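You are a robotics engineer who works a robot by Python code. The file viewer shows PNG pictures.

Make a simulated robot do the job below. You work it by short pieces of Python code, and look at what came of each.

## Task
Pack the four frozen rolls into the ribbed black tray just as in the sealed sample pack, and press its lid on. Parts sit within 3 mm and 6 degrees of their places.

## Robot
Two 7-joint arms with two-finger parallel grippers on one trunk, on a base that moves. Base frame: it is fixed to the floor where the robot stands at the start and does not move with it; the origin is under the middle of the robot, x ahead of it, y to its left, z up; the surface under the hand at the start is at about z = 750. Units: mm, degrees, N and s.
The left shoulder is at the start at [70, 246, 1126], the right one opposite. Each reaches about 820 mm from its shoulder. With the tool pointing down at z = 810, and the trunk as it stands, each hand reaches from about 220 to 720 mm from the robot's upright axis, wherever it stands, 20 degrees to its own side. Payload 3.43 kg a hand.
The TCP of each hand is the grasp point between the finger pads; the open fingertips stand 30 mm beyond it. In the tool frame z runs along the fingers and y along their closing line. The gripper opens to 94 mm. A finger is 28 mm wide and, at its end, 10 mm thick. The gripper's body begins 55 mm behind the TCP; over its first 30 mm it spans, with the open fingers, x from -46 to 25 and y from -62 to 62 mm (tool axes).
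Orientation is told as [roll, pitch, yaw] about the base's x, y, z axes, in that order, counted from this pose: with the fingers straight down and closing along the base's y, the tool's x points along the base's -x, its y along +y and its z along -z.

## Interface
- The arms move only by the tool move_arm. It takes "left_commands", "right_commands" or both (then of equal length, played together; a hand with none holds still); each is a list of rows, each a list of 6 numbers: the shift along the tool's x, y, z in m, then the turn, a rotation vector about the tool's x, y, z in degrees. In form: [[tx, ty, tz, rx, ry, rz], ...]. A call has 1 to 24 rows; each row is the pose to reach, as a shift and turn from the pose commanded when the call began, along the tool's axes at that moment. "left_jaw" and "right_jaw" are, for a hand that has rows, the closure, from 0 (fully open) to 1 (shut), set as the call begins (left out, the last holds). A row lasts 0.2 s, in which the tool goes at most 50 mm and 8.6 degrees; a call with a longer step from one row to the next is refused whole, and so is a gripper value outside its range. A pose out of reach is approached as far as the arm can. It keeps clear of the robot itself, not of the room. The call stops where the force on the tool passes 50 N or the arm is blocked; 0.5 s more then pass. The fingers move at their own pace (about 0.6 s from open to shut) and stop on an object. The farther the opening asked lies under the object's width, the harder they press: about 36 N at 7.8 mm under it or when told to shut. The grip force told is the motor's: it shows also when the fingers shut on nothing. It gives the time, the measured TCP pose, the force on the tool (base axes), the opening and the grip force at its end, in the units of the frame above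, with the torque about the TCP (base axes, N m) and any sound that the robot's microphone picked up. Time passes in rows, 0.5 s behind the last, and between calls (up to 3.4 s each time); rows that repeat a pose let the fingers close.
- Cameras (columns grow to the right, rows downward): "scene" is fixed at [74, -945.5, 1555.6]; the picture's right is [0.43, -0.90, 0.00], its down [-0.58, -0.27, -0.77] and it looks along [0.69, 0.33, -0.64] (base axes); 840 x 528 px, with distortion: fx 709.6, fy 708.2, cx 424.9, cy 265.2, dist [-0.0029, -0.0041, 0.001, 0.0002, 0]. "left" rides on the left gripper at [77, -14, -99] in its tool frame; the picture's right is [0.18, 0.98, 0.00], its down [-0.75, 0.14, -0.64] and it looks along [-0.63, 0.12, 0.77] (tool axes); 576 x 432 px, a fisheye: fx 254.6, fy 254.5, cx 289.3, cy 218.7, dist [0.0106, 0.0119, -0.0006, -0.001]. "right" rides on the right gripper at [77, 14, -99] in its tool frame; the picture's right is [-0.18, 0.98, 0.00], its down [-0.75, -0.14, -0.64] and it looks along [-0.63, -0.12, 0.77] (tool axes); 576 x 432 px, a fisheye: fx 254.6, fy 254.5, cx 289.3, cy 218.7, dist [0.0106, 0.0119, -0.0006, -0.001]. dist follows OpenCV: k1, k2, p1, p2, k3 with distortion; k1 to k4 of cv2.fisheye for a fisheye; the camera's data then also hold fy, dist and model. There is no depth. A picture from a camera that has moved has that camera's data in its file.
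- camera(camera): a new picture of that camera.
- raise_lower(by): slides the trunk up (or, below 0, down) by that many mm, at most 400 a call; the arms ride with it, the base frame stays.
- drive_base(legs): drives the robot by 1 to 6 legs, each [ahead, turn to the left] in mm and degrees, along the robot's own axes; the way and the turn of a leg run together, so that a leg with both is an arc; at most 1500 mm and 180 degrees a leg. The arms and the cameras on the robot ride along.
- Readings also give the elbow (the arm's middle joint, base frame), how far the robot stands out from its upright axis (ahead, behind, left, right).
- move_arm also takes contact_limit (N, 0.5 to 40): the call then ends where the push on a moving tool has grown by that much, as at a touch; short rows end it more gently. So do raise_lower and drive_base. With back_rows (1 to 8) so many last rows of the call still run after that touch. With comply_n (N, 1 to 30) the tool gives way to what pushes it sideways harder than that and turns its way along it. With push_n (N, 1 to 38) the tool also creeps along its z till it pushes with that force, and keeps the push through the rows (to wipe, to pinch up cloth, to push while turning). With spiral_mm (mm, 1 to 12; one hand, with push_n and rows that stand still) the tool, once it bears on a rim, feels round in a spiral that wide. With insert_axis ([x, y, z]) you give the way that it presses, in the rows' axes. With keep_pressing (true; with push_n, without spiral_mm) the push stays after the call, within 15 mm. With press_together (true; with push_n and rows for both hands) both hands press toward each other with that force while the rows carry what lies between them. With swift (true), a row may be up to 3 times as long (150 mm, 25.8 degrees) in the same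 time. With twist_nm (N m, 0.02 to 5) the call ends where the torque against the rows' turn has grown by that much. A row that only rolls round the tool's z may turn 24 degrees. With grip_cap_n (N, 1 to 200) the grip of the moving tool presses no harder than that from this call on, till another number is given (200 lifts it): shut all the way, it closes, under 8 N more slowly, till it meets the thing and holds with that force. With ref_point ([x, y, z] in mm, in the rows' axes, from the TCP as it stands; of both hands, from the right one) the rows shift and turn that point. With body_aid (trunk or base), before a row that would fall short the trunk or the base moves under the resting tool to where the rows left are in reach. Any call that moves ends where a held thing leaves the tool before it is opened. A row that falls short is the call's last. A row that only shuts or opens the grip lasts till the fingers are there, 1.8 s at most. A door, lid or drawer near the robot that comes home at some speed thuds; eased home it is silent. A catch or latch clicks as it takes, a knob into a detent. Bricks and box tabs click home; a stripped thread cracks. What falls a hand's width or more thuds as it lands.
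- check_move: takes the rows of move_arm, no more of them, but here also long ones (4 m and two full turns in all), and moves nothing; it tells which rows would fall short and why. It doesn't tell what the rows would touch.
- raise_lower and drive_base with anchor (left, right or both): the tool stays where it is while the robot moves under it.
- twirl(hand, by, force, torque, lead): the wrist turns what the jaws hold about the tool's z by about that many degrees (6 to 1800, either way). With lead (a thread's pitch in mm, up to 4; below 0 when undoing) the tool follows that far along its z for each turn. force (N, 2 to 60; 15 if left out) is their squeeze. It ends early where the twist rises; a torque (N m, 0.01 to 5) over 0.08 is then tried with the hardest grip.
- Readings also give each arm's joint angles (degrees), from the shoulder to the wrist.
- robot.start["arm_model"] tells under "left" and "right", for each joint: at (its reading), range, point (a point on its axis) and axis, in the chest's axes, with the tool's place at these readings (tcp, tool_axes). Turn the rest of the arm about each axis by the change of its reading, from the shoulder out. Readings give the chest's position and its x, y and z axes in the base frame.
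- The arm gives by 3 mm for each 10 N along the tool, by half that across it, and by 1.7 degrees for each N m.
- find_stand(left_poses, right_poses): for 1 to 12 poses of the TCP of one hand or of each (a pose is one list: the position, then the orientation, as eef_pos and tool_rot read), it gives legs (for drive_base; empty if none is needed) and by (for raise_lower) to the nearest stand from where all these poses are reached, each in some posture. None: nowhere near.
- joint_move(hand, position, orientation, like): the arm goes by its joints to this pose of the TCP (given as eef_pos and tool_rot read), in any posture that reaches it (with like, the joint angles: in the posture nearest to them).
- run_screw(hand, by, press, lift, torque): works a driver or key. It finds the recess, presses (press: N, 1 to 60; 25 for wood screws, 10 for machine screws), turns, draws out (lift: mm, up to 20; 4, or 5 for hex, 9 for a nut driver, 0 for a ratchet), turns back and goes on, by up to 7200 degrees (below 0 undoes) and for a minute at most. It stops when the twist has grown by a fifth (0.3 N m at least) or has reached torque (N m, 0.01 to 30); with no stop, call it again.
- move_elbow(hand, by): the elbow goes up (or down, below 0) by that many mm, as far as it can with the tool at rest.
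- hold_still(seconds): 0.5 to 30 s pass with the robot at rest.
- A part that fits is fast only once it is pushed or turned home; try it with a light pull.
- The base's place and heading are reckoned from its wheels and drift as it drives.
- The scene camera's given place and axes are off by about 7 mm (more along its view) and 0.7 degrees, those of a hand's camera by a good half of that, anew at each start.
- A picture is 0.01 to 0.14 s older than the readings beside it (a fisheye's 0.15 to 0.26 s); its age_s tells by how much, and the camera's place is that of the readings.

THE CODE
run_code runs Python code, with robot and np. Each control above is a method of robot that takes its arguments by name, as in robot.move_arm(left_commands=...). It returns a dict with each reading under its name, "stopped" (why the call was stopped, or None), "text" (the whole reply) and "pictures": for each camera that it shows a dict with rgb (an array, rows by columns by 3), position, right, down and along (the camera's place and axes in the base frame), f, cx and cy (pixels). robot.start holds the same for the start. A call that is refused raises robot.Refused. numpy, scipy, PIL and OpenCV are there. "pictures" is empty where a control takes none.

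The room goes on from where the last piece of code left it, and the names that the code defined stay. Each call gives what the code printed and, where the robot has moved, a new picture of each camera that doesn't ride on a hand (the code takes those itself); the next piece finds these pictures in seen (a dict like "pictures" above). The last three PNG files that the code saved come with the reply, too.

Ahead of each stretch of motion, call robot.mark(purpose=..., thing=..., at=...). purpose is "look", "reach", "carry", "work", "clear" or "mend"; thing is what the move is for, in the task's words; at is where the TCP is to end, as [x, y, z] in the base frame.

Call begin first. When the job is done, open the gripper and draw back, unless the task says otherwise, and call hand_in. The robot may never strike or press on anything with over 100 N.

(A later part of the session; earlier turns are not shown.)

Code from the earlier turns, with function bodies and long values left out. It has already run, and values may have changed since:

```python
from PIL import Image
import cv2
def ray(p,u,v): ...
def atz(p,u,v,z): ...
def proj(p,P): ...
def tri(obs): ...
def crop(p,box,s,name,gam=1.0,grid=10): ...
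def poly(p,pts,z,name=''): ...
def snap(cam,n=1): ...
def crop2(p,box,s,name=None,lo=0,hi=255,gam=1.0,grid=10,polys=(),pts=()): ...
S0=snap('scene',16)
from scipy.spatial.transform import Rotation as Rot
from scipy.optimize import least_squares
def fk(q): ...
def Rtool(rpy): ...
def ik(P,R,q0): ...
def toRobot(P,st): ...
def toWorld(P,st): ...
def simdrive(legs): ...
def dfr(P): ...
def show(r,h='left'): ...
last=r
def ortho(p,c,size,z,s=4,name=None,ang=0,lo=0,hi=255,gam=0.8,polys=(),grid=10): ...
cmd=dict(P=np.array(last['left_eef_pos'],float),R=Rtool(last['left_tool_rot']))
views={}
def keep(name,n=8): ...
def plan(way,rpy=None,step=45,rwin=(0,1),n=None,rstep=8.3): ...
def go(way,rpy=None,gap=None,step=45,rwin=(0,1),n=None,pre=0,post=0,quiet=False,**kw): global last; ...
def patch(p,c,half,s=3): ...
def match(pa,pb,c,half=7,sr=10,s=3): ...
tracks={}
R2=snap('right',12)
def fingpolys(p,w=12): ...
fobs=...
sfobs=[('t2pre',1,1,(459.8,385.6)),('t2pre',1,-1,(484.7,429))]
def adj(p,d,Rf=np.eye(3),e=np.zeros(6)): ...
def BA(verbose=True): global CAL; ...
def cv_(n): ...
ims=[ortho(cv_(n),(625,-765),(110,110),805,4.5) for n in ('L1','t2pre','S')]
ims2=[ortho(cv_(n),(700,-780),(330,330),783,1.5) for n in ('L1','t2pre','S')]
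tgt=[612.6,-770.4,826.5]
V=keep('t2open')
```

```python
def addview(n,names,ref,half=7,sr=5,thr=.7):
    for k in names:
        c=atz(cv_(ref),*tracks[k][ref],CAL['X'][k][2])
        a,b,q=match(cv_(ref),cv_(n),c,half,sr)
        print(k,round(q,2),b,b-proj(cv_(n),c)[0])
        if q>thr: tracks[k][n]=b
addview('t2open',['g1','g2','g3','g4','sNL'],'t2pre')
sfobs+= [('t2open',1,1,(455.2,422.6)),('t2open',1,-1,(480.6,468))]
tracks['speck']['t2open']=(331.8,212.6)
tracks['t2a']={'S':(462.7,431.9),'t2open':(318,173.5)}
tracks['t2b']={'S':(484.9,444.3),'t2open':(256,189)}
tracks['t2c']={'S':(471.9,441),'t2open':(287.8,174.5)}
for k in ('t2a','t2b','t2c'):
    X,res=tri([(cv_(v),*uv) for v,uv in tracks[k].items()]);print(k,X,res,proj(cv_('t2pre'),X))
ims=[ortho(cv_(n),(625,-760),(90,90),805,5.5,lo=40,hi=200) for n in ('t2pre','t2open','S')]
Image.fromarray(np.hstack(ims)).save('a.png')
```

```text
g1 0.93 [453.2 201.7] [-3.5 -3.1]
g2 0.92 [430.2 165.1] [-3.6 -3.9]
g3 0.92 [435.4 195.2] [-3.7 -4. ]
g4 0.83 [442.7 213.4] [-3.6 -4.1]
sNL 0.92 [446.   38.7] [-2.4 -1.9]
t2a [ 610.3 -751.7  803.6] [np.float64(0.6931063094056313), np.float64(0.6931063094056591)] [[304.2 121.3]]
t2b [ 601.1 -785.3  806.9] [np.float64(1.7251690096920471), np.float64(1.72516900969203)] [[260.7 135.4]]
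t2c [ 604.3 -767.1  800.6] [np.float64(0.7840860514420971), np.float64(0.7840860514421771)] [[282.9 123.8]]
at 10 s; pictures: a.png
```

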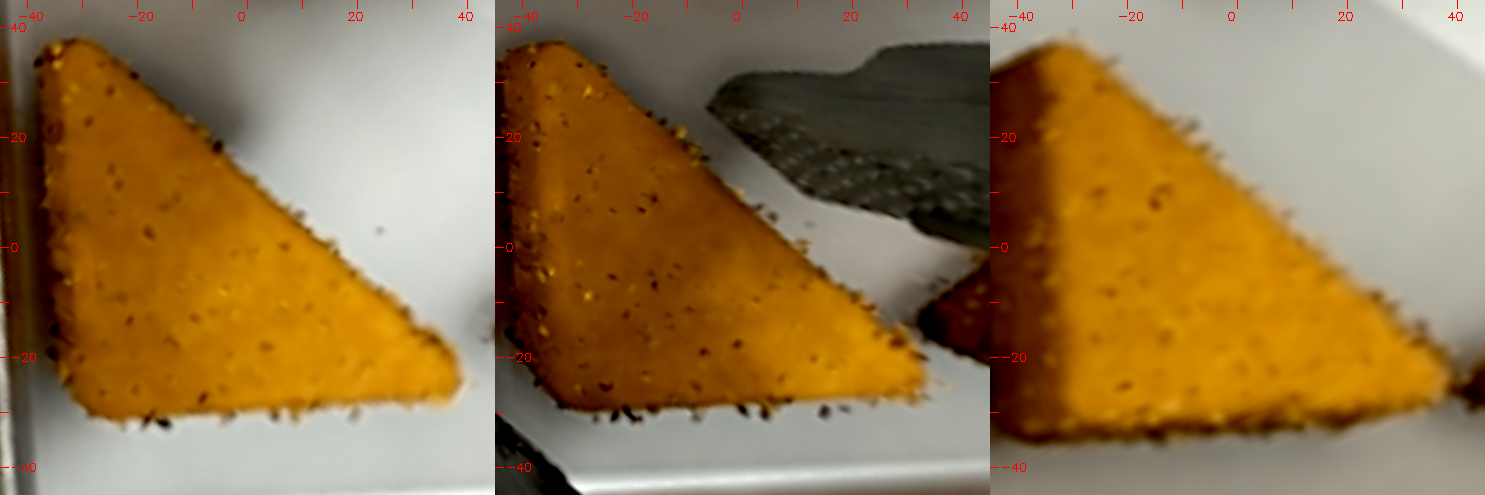

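```python
def o2uv(n,c,x,y,z): return proj(cv_(n),[c[0]+x,c[1]+y,z])[0]
tracks['t2d']={'t2pre':o2uv('t2pre',(625,-760),(267-247.5)/5.5,(247.5-347)/5.5,805),'t2open':(289.7,212.3)}
tracks['t2e']={'t2pre':o2uv('t2pre',(625,-760),(165-247.5)/5.5,(247.5-423)/5.5,805),'t2open':(253,199)}
BA()
```

```text
mount [ 2.26 -0.19  1.13  0.07 -0.01 -0.15] [0.62 0.58 0.59 0.18 0.18 0.19]
scene [-2.95  5.64  0.25 -0.52 -0.59 -0.19] right [ 1.41 -1.3   1.88 -0.15 -0.31  0.2 ] w 13.43046388517155
g1 [ 674.6 -677.8  803.5] [1.1 0.6 1.3]
g2 [ 638.4 -689.3  802.9] [1.  0.6 1.5]
g3 [ 661.6 -690.5  803.9] [1.1 0.6 1.5]
g4 [ 681.  -687.3  803.7] [1.2 0.6 1.5]
sNL [ 577.3 -649.2  783.7] [0.6 0.7 1.2]
red1 [ 778.8 -704.1  803.9] [3.  0.9 2.9]
speck [ 662.8 -762.1  775.9] [1.5 0.7 2.4]
board [ 559.4 -888.6  787.5] [0.9 0.9 1.5]
board2 [ 852.6 -872.2  790.2] [3.  1.5 2.4]
sNR [ 587.3 -825.6  785.4] [0.8 0.7 1.5]
trNLb [ 908.  -770.8  783.3] [4.3 1.4 3.4]
trNRb [ 906.  -864.1  782.5] [3.8 1.7 3. ]
trFL [1070.8 -777.1  802.2] [6.7 1.9 4. ]
trFR [1066.9 -869.6  803.2] [6.  2.3 3.5]
label [1131.1 -683.5  816.6] [8.7 2.1 4.7]
t2a [ 612.4 -751.5  801.7] [1.2 0.5 1.9]
t2b [ 601.8 -785.2  805.8] [0.9 0.7 1.6]
t2c [ 605.9 -767.1  799.3] [1.  0.5 1.6]
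t2d [ 630.7 -780.4  798.4] [1.4 0.9 2.4]
t2e [ 612.5 -796.3  794.3] [1.2 1.2 2.6]
big {('board', 'L1'): array([2.1, 2.7]), ('t2b', 'S'): array([-1.2,  2.1]), ('f', 5): array([-1.3, -2.8]), ('f', 6): array([-1.4, -2.1]), ('sf', 3): array([ 0.2, -4.8])}
at 10 s; pictures: none, as the robot has not moved
```

```python
tgt=[614.3,-769.8,820.5]
robot.mark(purpose='reach',thing='first triangular roll',at=tgt)
go([tgt])
def grip(gap,cap=None,n=1):
    global last
    kw={} if cap is None else dict(grip_cap_n=cap)
    last=robot.move_arm(left_commands=[[0.]*6]*n,left_jaw=float(np.clip(1-gap/94,0,1)),**kw);show(last)
V=keep('t2open2')
grip(0,15)
V=keep('t2shut'); V['scene']=snap('scene',4)
_=crop2(V,(170,70,420,280),5,'a.png',0,220,0.8)
_=crop2(V['scene'],(420,370,530,480),9,'b.png',0,200,0.8)
```

```text
rows 1 cmd [ 614.3 -769.8  820.5]
t 11.1 stopped None
  _eef_pos [614.2, -771.1, 820.9]
  _tool_rot [0.1, -0.3, -41.3]
  _wrist_force [0.7, -0.1, 1.1]
  _wrist_torque [0.02, -0.02, 0.0]
  _finger_gap 72.1
  _finger_force 0.1
  _joint angles [103.7, 17.2, 56.1, 98.2, 81.0, 69.9, -80.5]
  _elbow [877.8, -643.9, 1179.7]
  left joints allow a turn about the tool's z of: [90.0, -340.0]
  robot x, y, heading: [544.1, -314.3, -85.9]
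  stands out: [517.0, 272.0, 380.0, 539.0]
  chest position: [543.1, -316.9, 1126.1]
t 12.6 stopped None
  _eef_pos [615.7, -770.2, 820.6]
  _tool_rot [0.2, -0.3, -41.3]
  _wrist_force [-0.6, 0.1, -0.8]
  _wrist_torque [0.03, -0.01, 0.03]
  _finger_gap 52.3
  _finger_force 12.8
  _joint angles [103.7, 17.3, 56.1, 98.2, 81.0, 69.9, -80.6]
  _elbow [879.9, -643.4, 1178.4]
  left joints allow a turn about the tool's z of: [90.0, -340.0]
  robot x, y, heading: [544.1, -314.3, -85.9]
  stands out: [517.0, 272.0, 380.0, 539.0]
  chest position: [542.9, -316.8, 1126.1]
at 13 s; pictures: scene, a.png, b.png
```

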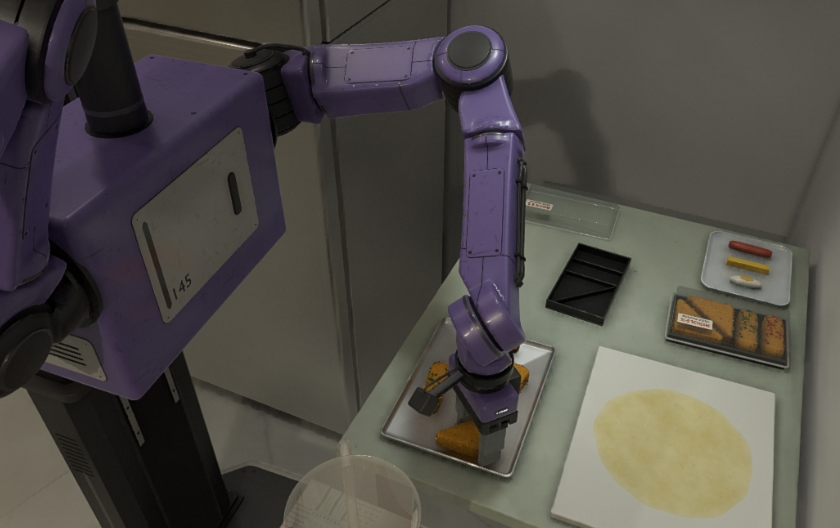

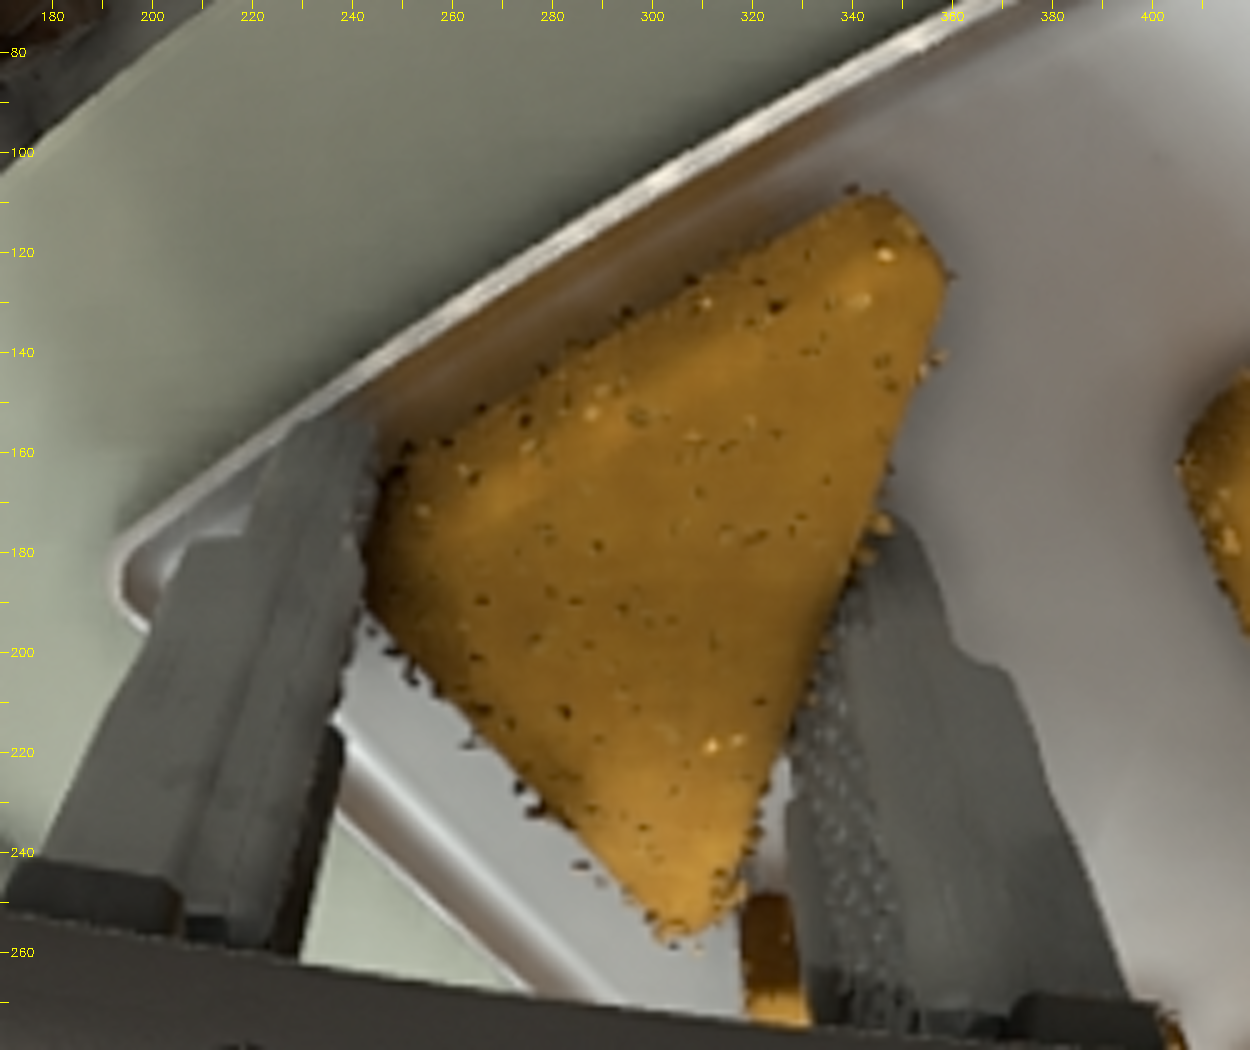

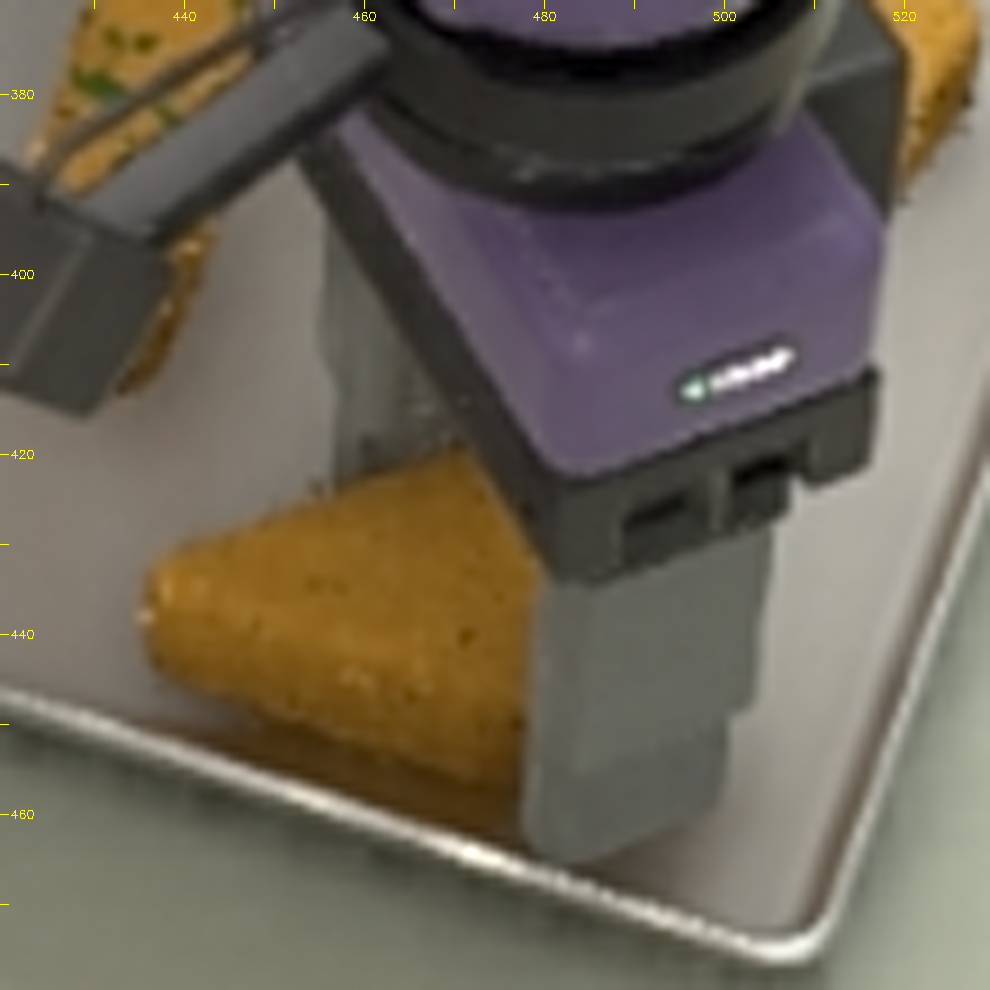

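```python
tgt=[937,-842,872]
way=[[614.3,-769.8,885],[680,-785,885],[890,-832,885],tgt]
rows,P,_=plan(way,[0,0,-47]);print(robot.check_move(left_commands=rows)['text']);print(P)
robot.mark(purpose='carry',thing='first triangular roll',at=tgt)
go(way,[0,0,-47],rwin=(.3,.9))
V=keep('A1'); V['scene']=snap('scene',4)
_=crop2(V,(0,0,576,432),2,'a.png',0,220,0.7,20)
_=crop2(V['scene'],(520,210,650,340),8,'b.png',0,200,0.7)
_=crop2(V,(200,50,460,290),5,'c.png',0,200,0.6)
```

```text
every row is in reach
[[ 614.3 -769.8  836.8]
 [ 617.7 -770.6  869.1]
 [ 651.3 -778.4  885. ]
 [ 691.1 -787.4  885. ]
 [ 730.9 -796.4  885. ]
 [ 770.7 -805.3  885. ]
 [ 810.6 -814.2  884.9]
 [ 850.4 -823.1  884.1]
 [ 890.2 -831.9  881.9]
 [ 921.6 -838.7  876.2]
 [ 937.  -842.   872. ]]
rows 11 cmd [ 937. -842.  872.]
t 15.3 stopped None
  _eef_pos [938.9, -845.2, 872.1]
  _tool_rot [0.0, 0.2, -47.0]
  _wrist_force [-0.3, 0.6, -0.3]
  _wrist_torque [0.01, 0.02, 0.0]
  _finger_gap 52.3
  _finger_force 12.9
  _joint angles [114.4, 50.5, 44.2, 84.9, 87.0, 78.2, -139.2]
  _elbow [1016.3, -541.6, 1190.3]
  left joints allow a turn about the tool's z of: [30.0, -310.0]
  robot x, y, heading: [544.1, -314.2, -85.9]
  stands out: [605.0, 272.0, 533.0, 539.0]
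  chest position: [542.7, -317.8, 1126.4]
at 15 s; pictures: scene, a.png, b.png, c.png
```

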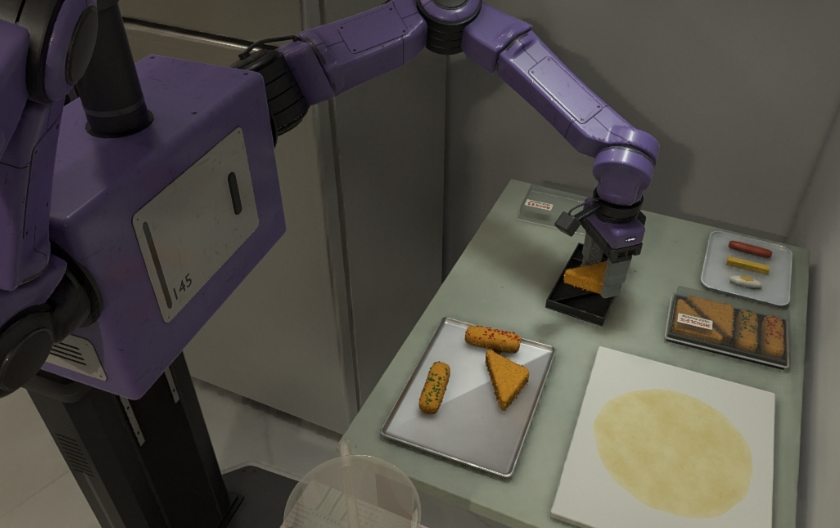

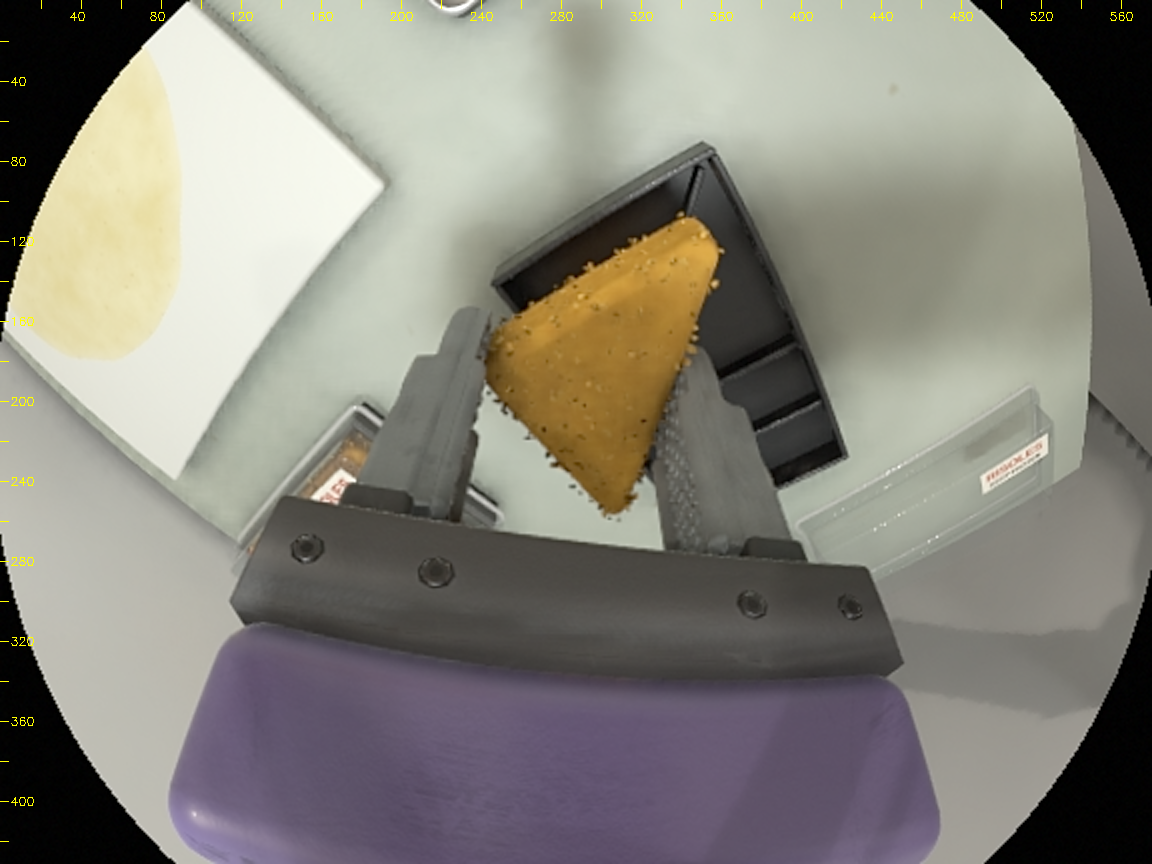

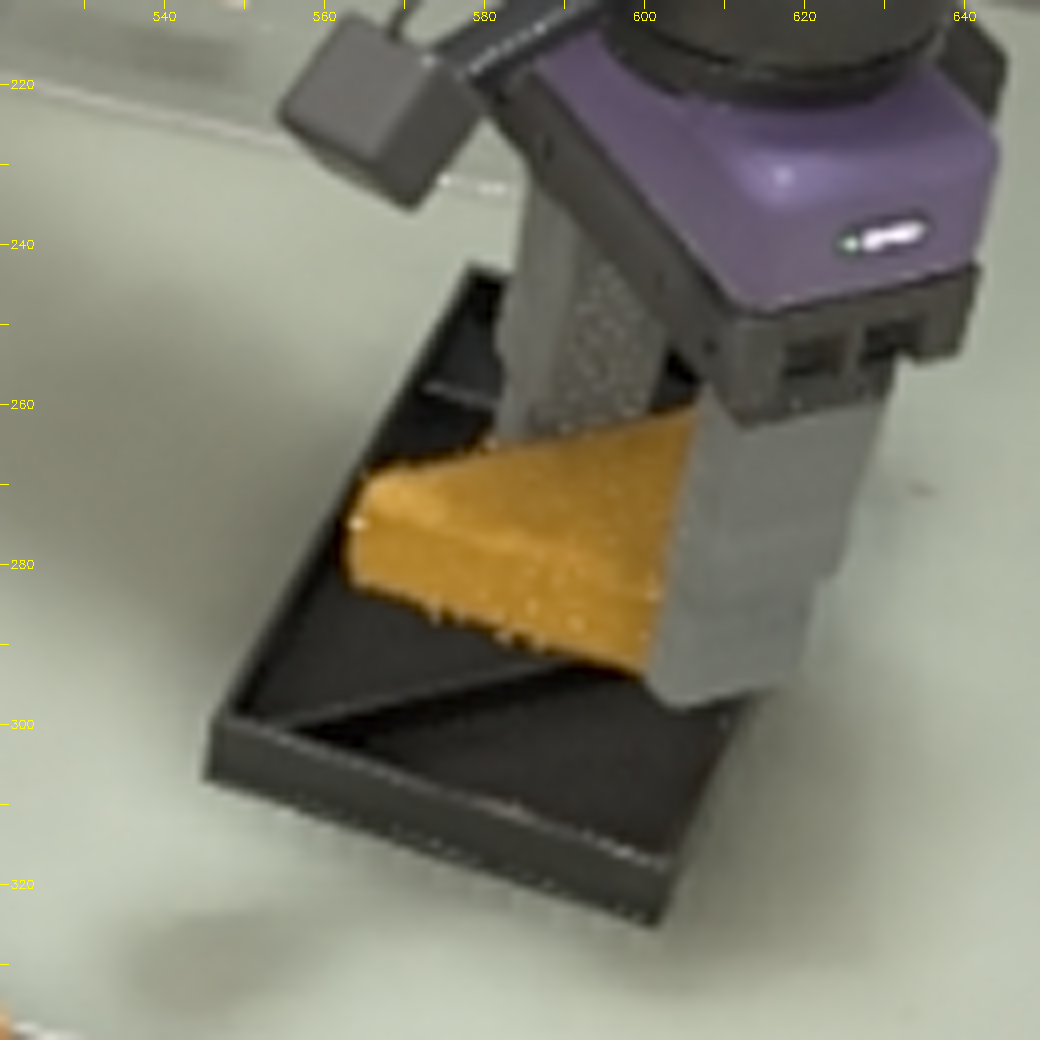

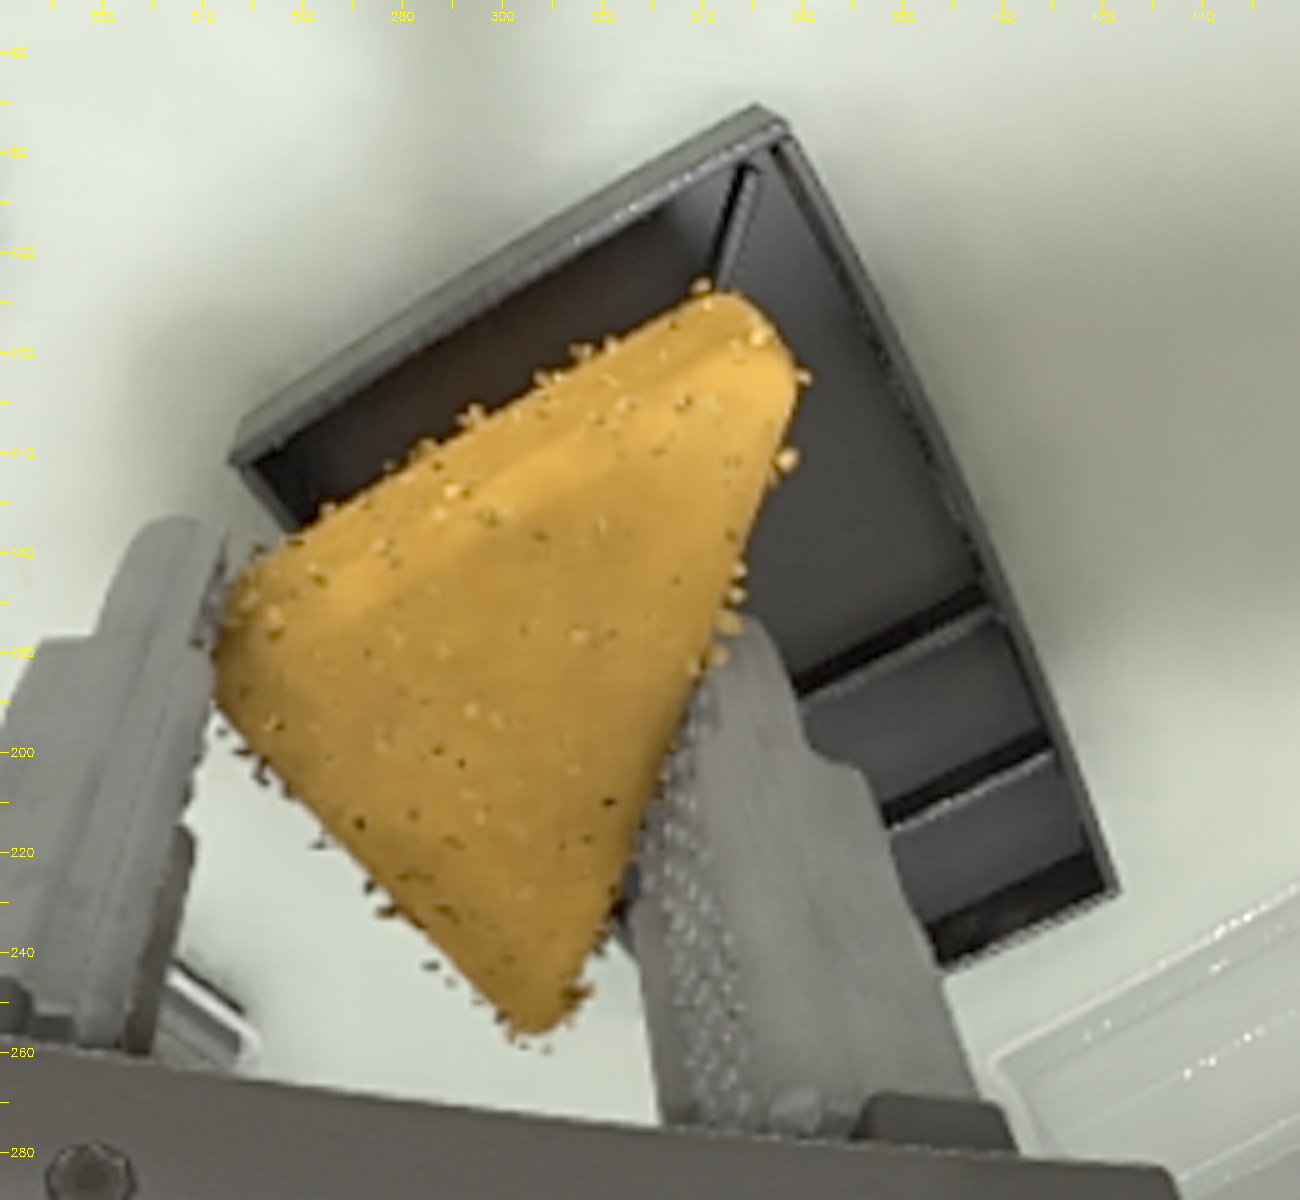

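```python
def camR(p): return np.array([p['right'],p['down'],p['along']]).T
V2=snap('left',8)
print(V['position'],V2['position'])
with np.printoptions(precision=2):
    for n,p in views.items(): print(n,p['R'].T@(p['position']-p['P']),Rot.from_matrix(p['R'].T@camR(p)).as_rotvec(degrees=True))
print(np.abs(V2['f32']-V['f32']).mean())
tracks['trNLb']['A1']=(351,69.8);tracks['trNRb']['A1']=(248,133.2);tracks['trFL']['A1']=(423.7,228)
tracks['trNL']={'A1':(357.7,74.6),'S':(546.2,297.8),'L1':(479.7,195)}
tracks['trNR']={'A1':(245,142),'S':(603.7,317.3),'L1':(450.3,232.7)}
tracks['board2']['A1']=(192.8,92.3); tracks['label']['A1']=(507.7,232.3)
tracks['board3']={'A1':(88.5,239.5),'S':(775,393.5)}
tracks['spot']={'A1':(446.3,44.3),'S':(501.8,286.7)}
tracks.pop('t2b'); sfobs.pop(3)
BA()
```

```text
[ 876.1 -798.   971.9] [ 876.1 -798.   971.9]
L1 [ 76.14 -13.63 -99.2 ] [-33.24 -27.6   76.05]
t2pre [  74.98  -13.19 -100.09] [-33.29 -27.49  76.02]
t2open [ 77.28 -13.69 -97.95] [-33.03 -27.51  75.83]
t2open2 [ 75.79 -13.88 -98.42] [-33.15 -27.38  76.01]
t2shut [ 75.97 -15.47 -99.25] [-33.09 -27.55  75.84]
A1 [ 77.7  -13.74 -99.53] [-33.33 -27.48  75.99]
1.0935662
mount [ 2.17 -0.33  0.93  0.1   0.07 -0.31] [0.59 0.45 0.58 0.14 0.17 0.12]
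scene [-9.06  2.88  5.25 -0.29 -0.6  -0.45] right [ 2.   -1.56  1.76 -0.07 -0.21  0.25] w 13.303340993873544
g1 [ 675.2 -677.1  802.2] [1.  0.5 1.3]
g2 [ 638.6 -688.8  801.8] [0.9 0.5 1.4]
g3 [ 661.9 -689.9  802.7] [1.  0.5 1.4]
g4 [ 681.7 -686.7  802.4] [1.1 0.5 1.4]
sNL [ 576.9 -648.7  782.9] [0.6 0.7 1.2]
red1 [ 780.1 -703.3  802.5] [2.9 0.7 2.9]
speck [ 663.5 -762.1  774.1] [1.4 0.6 2.3]
board [ 559.2 -890.   784.9] [0.7 0.9 1.3]
board2 [ 858.9 -874.1  784.3] [0.7 0.6 1. ]
sNR [ 587.6 -826.4  783. ] [0.6 0.7 1.4]
trNLb [ 916.8 -771.5  776.2] [0.8 0.6 1.4]
trNRb [ 913.  -866.   776.3] [0.8 0.7 1.3]
trFL [1084.4 -778.4  794.1] [3.3 0.8 2.7]
trFR [1078.6 -872.3  796. ] [3.4 1.1 2.5]
label [1150.6 -682.1  807.3] [3.3 1.3 2.1]
t2a [ 612.9 -751.6  800.1] [1.2 0.5 2. ]
t2c [ 606.2 -767.3  797.6] [0.9 0.5 1.6]
t2d [ 631.  -780.5  797.3] [1.4 0.9 2.4]
t2e [ 612.7 -796.5  793.3] [1.2 1.2 2.6]
trNL [ 918.3 -771.5  793.6] [0.7 0.6 1.4]
trNR [ 913.5 -865.9  793.9] [0.7 0.7 1.3]
board3 [  873.6 -1122.8   784. ] [1.2 1.3 1.4]
spot [ 935.3 -690.1  774.6] [1.  1.  1.8]
big {('board', 'L1'): array([1.1, 2.5]), ('board', 't2pre'): array([ 0. , -2.3]), ('f', 5): array([-1.5, -2.3]), ('f', 6): array([-1.5, -2.1]), ('sf', 1): array([-0.7, -2.2])}
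at 15 s; pictures: none, as the robot has not moved
```

```python
from scipy.ndimage import map_coordinates
from scipy.spatial import ConvexHull
MR=Rot.from_matrix([p['R'].T@camR(p) for p in views.values()]).mean().as_matrix(); MP=np.array([76.6,-14,-99.1])
def fuse(p):
    if p.get('fused'): return
    Rc=Rot.from_matrix([camR(p)@MR.T,p['R']]).mean().as_matrix()
    P=(p['position']-Rc@MP+p['P'])/2
    p['P']=P;p['R']=Rc;p['position']=P+Rc@MP;C=Rc@MR
    p['right'],p['down'],p['along']=C.T;p['fused']=True
for p in views.values(): fuse(p)
_keep=keep
def keep(name,n=8,scene=True):
    p=_keep(name,n);fuse(p)
    if scene:p['scene']=snap('scene',4)
    return p
BA(False)
def rz(a): a=np.radians(a);return np.array([[np.cos(a),-np.sin(a),0],[np.sin(a),np.cos(a),0],[0,0,1]])
def orange(p):
    f=p['f32'];return (f[...,0]-f[...,2])/(f.sum(-1)+25)
SPH=np.array([[np.cos(a)*np.cos(b),np.sin(a)*np.cos(b),np.sin(b)] for a in np.radians(np.arange(0,360,15)) for b in np.radians(np.arange(-82.5,90,15))])
def tri_pts(alt,rc,h,rf):
    # origin: midway between apex and long side, on the top face; apex toward +x
    a=alt-2*rc;C=np.array([[a/2,0],[-a/2,a],[-a/2,-a]])
    u=SPH[:,:2]/np.linalg.norm(SPH[:,:2],axis=1)[:,None]
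    B=np.c_[u*(rc-rf)+SPH[:,:2]*rf,SPH[:,2]*rf+np.where(SPH[:,2]>0,-rf,-h+rf)]
    return np.concatenate([B+np.r_[c,0] for c in C])
def contour(p,X,thr=0.17,k=5):
    m=(orange(p)>thr).astype(np.uint8);s=4
    M=(cv2.resize(orange(p),None,fx=s,fy=s,interpolation=cv2.INTER_LINEAR)>thr).astype(np.uint8)
    M=cv2.morphologyEx(M,cv2.MORPH_OPEN,cv2.getStructuringElement(cv2.MORPH_ELLIPSE,(k*s+1,k*s+1)))
    cs,_=cv2.findContours(M,cv2.RETR_EXTERNAL,cv2.CHAIN_APPROX_NONE)
    c=(proj(p,X)[0]+.5)*s
    cs=[q for q in cs if cv2.pointPolygonTest(q,(float(c[0]),float(c[1])),False)>0][0][::6,0]
    return (cs+.5)/s-.5
def hulld(p,X,uv):
    E=ConvexHull(proj(p,X)).equations
    return (uv@E[:,:2].T+E[:,2]).max(1)
def edgepts(p,X,sr=4,chan=None):
    # sub-pixel edge of (red minus blue) along the normals of the model's outline
    q=proj(p,X);H=q[ConvexHull(q).vertices];H=np.r_[H,H[:1]]
    s=np.r_[0,np.cumsum(np.linalg.norm(np.diff(H,axis=0),axis=1))];t=np.arange(0,s[-1],1.5)
    c=np.stack([np.interp(t,s,H[:,k]) for k in (0,1)],1);d=np.roll(c,-1,0)-np.roll(c,1,0);n=np.c_[d[:,1],-d[:,0]];n/=np.linalg.norm(n,axis=1)[:,None]
    f=p['f32'][...,0]-p['f32'][...,2] if chan is None else chan;o=np.arange(-sr,sr+.01,.25)
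    G=c[:,None]+n[:,None]*o[None,:,None];I=map_coordinates(f,[G[...,1],G[...,0]],order=1)
    out=[]
    for i in range(len(c)):
        lo=I[i,-3:].mean();j=np.argmin(I[i,4:]-I[i,:-4])+2;hi=I[i,max(j-7,0)]
        if hi-lo<25 or lo>30: continue
        w=np.where((I[i,:-1]>=(hi+lo)/2)&(I[i,1:]<(hi+lo)/2))[0]
        if len(w): out.append(c[i]+n[i]*(o[w[np.argmin(abs(w-j))]]+.125))
    return np.array(out)
def drawhull(p,Xs,box,s,name=None,extra=(),**kw):
    a=crop2(p,box,s,None,**kw)
    for X in Xs:
        q=proj(p,X);H=(q[ConvexHull(q).vertices]-np.array(box[:2])+.5)*s
        cv2.polylines(a,[(H*16).astype(np.int32)],True,(0,255,255),1,cv2.LINE_AA,4)
    for e in extra: cv2.circle(a,tuple(int(v) for v in (e-np.array(box[:2])+.5)*s),1,(255,0,0),-1)
    if name: Image.fromarray(a).save(name)
    return a
cs=[cv_(n) for n in ('L1','t2pre','t2open','S')]
mk=lambda x: tri_pts(*x[4:8])@rz(x[3]).T+x[:3]
x=np.array([615,-771,799,229,53,7,22,4.])
for it in range(3):
    E=[edgepts(c,mk(x)) for c in cs]
    s=least_squares(lambda x:np.concatenate([hulld(c,mk(x),e) for c,e in zip(cs,E)]),x,loss='cauchy',f_scale=.5,diff_step=1e-5);x=s.x
    print(x,np.median(abs(s.fun)))
TS=x[4:8].copy()
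p=cv_('A1');Rt,Pt=p['R'],p['P']
def fit_tri(cs,x,fixz=True):
    x=np.array(x,float);z0=x[2];mk=lambda x: tri_pts(*TS)@rz(x[3]).T+x[:3]
    for it in range(4):
        E=[edgepts(c,mk(x)) for c in cs]
        s=least_squares(lambda x:np.r_[np.concatenate([hulld(c,mk(x),e) for c,e in zip(cs,E)]),np.ones(300)*(x[2]-z0)*(3 if fixz else 0)],x,loss='cauchy',f_scale=.5,diff_step=1e-5);x=s.x
    print('tri',x,np.median(abs(s.fun[:-300])),[len(e) for e in E]);return x,mk(x),E
for fz in (True,False):
    xa,X,E=fit_tri([p],[*(Pt+[0,0,x[2]-820.6]),223],fz);print(xa[:3]-Pt)
drawhull(p,[X],(220,90,380,270),6,'a.png',E[0],hi=220,gam=.7)
Image.fromarray(np.vstack([ortho(cv_(n),(998.5,-822),(190,115),794,5,ang=-2.7,hi=160,gam=.55) for n in ('A1','S')])).save('b.png')
```

```text
mount [ 1.5   0.17  0.49  0.07 -0.04 -0.25] [0.58 0.44 0.56 0.14 0.17 0.12]
scene [-9.1   4.51  6.53 -0.36 -0.6  -0.56] right [ 2.64 -2.01  2.3  -0.06 -0.25  0.21] w 13.407776032014812
big {('board', 'L1'): array([1.1, 2.1]), ('sf', 1): array([-0.5, -2.5])}
[ 613.4 -771.6  807.7  228.8   53.2    5.8   28.9    8.6] 0.27872444017138776
[ 613.4 -771.9  805.   228.7   53.5    5.2   23.2    4.8] 0.36247967813818605
[ 613.5 -771.9  806.7  228.7   53.6    5.4   26.6    7.3] 0.36520183235643344
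tri [ 939.2 -844.8  858.5  222.2] 0.33275813052496517 [189]
[  0.5  -0.1 -13.9]
tri [ 936.5 -843.3  861.2  222.4] 0.369037258334874 [248]
[ -2.2   1.4 -11.2]
at 15 s; pictures: a.png, b.png
```

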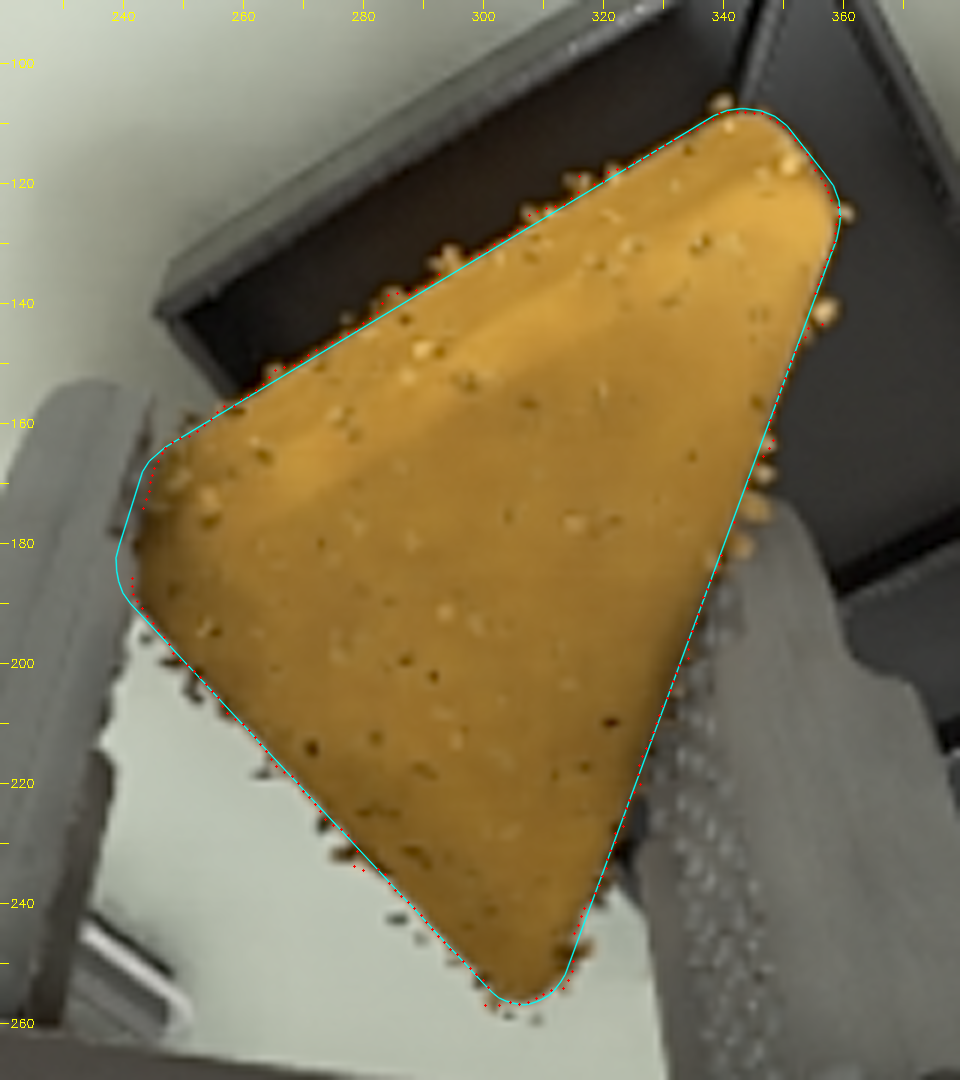

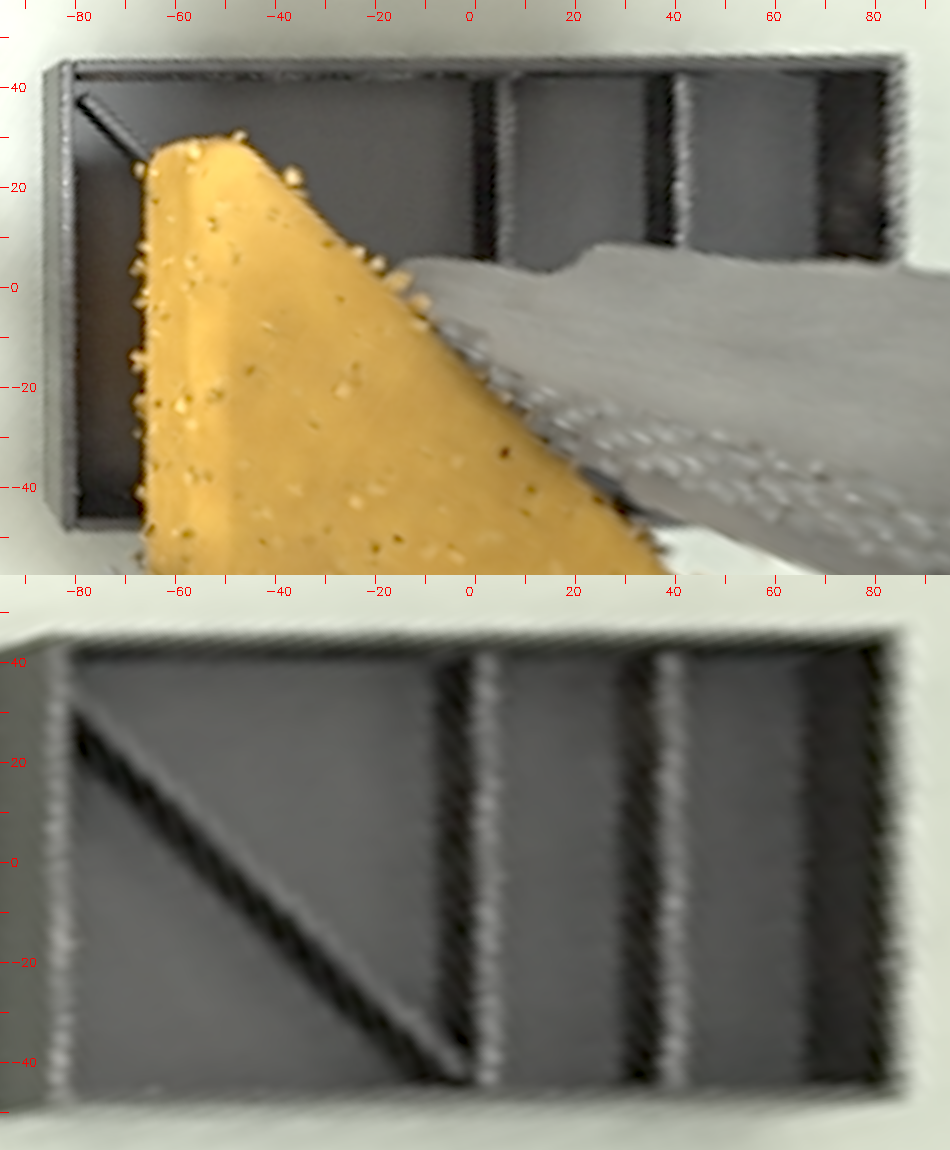

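```python
tgt=cmd['P']+[2.0,1.9,-31]
robot.mark(purpose='carry',thing='first triangular roll',at=[940.5,-842.5,825])
go([tgt],[0,0,-46.7],step=16)
V=keep('A2');p=cv_('A2')
for fz in (True,False):
    xa,X,E=fit_tri([p],[*(p['P']+[0,0,-13]),223],fz);print(xa[:3]-p['P'],p['P'])
Image.fromarray(np.vstack([ortho(p,(998.5,-822),(190,115),z,5,ang=-2.7,hi=160,gam=.55) for z in (794,785)])).save('b.png')
_=crop2(V,(200,50,460,290),5,'a.png',0,200,0.6)
_=crop2(V['scene'],(520,210,650,340),8,'c.png',0,200,0.6)
```

```text
rows 2 cmd [ 939.  -840.1  841. ]
t 16.3 stopped None
  _eef_pos [939.5, -842.0, 842.2]
  _tool_rot [0.0, 0.1, -47.0]
  _wrist_force [0.0, -0.3, -0.6]
  _wrist_torque [0.0, -0.03, -0.01]
  _finger_gap 52.3
  _finger_force 12.5
  _joint angles [110.7, 50.3, 44.3, 84.3, 87.0, 74.3, -137.5]
  _elbow [1018.2, -549.7, 1175.8]
  left joints allow a turn about the tool's z of: [30.0, -310.0]
  robot x, y, heading: [544.1, -314.3, -85.9]
  stands out: [602.0, 272.0, 532.0, 539.0]
  chest position: [542.5, -317.7, 1126.4]
tri [ 938.2 -840.7  829.9  222.4] 0.7501096441305606 [240]
[ -1.2   1.3 -13. ] [ 939.4 -842.   842.9]
tri [ 937.3 -840.5  831.9  222.5] 0.3720524651877497 [245]
[ -2.1   1.5 -11. ] [ 939.4 -842.   842.9]
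at 16 s; pictures: scene, b.png, a.png, c.png
```

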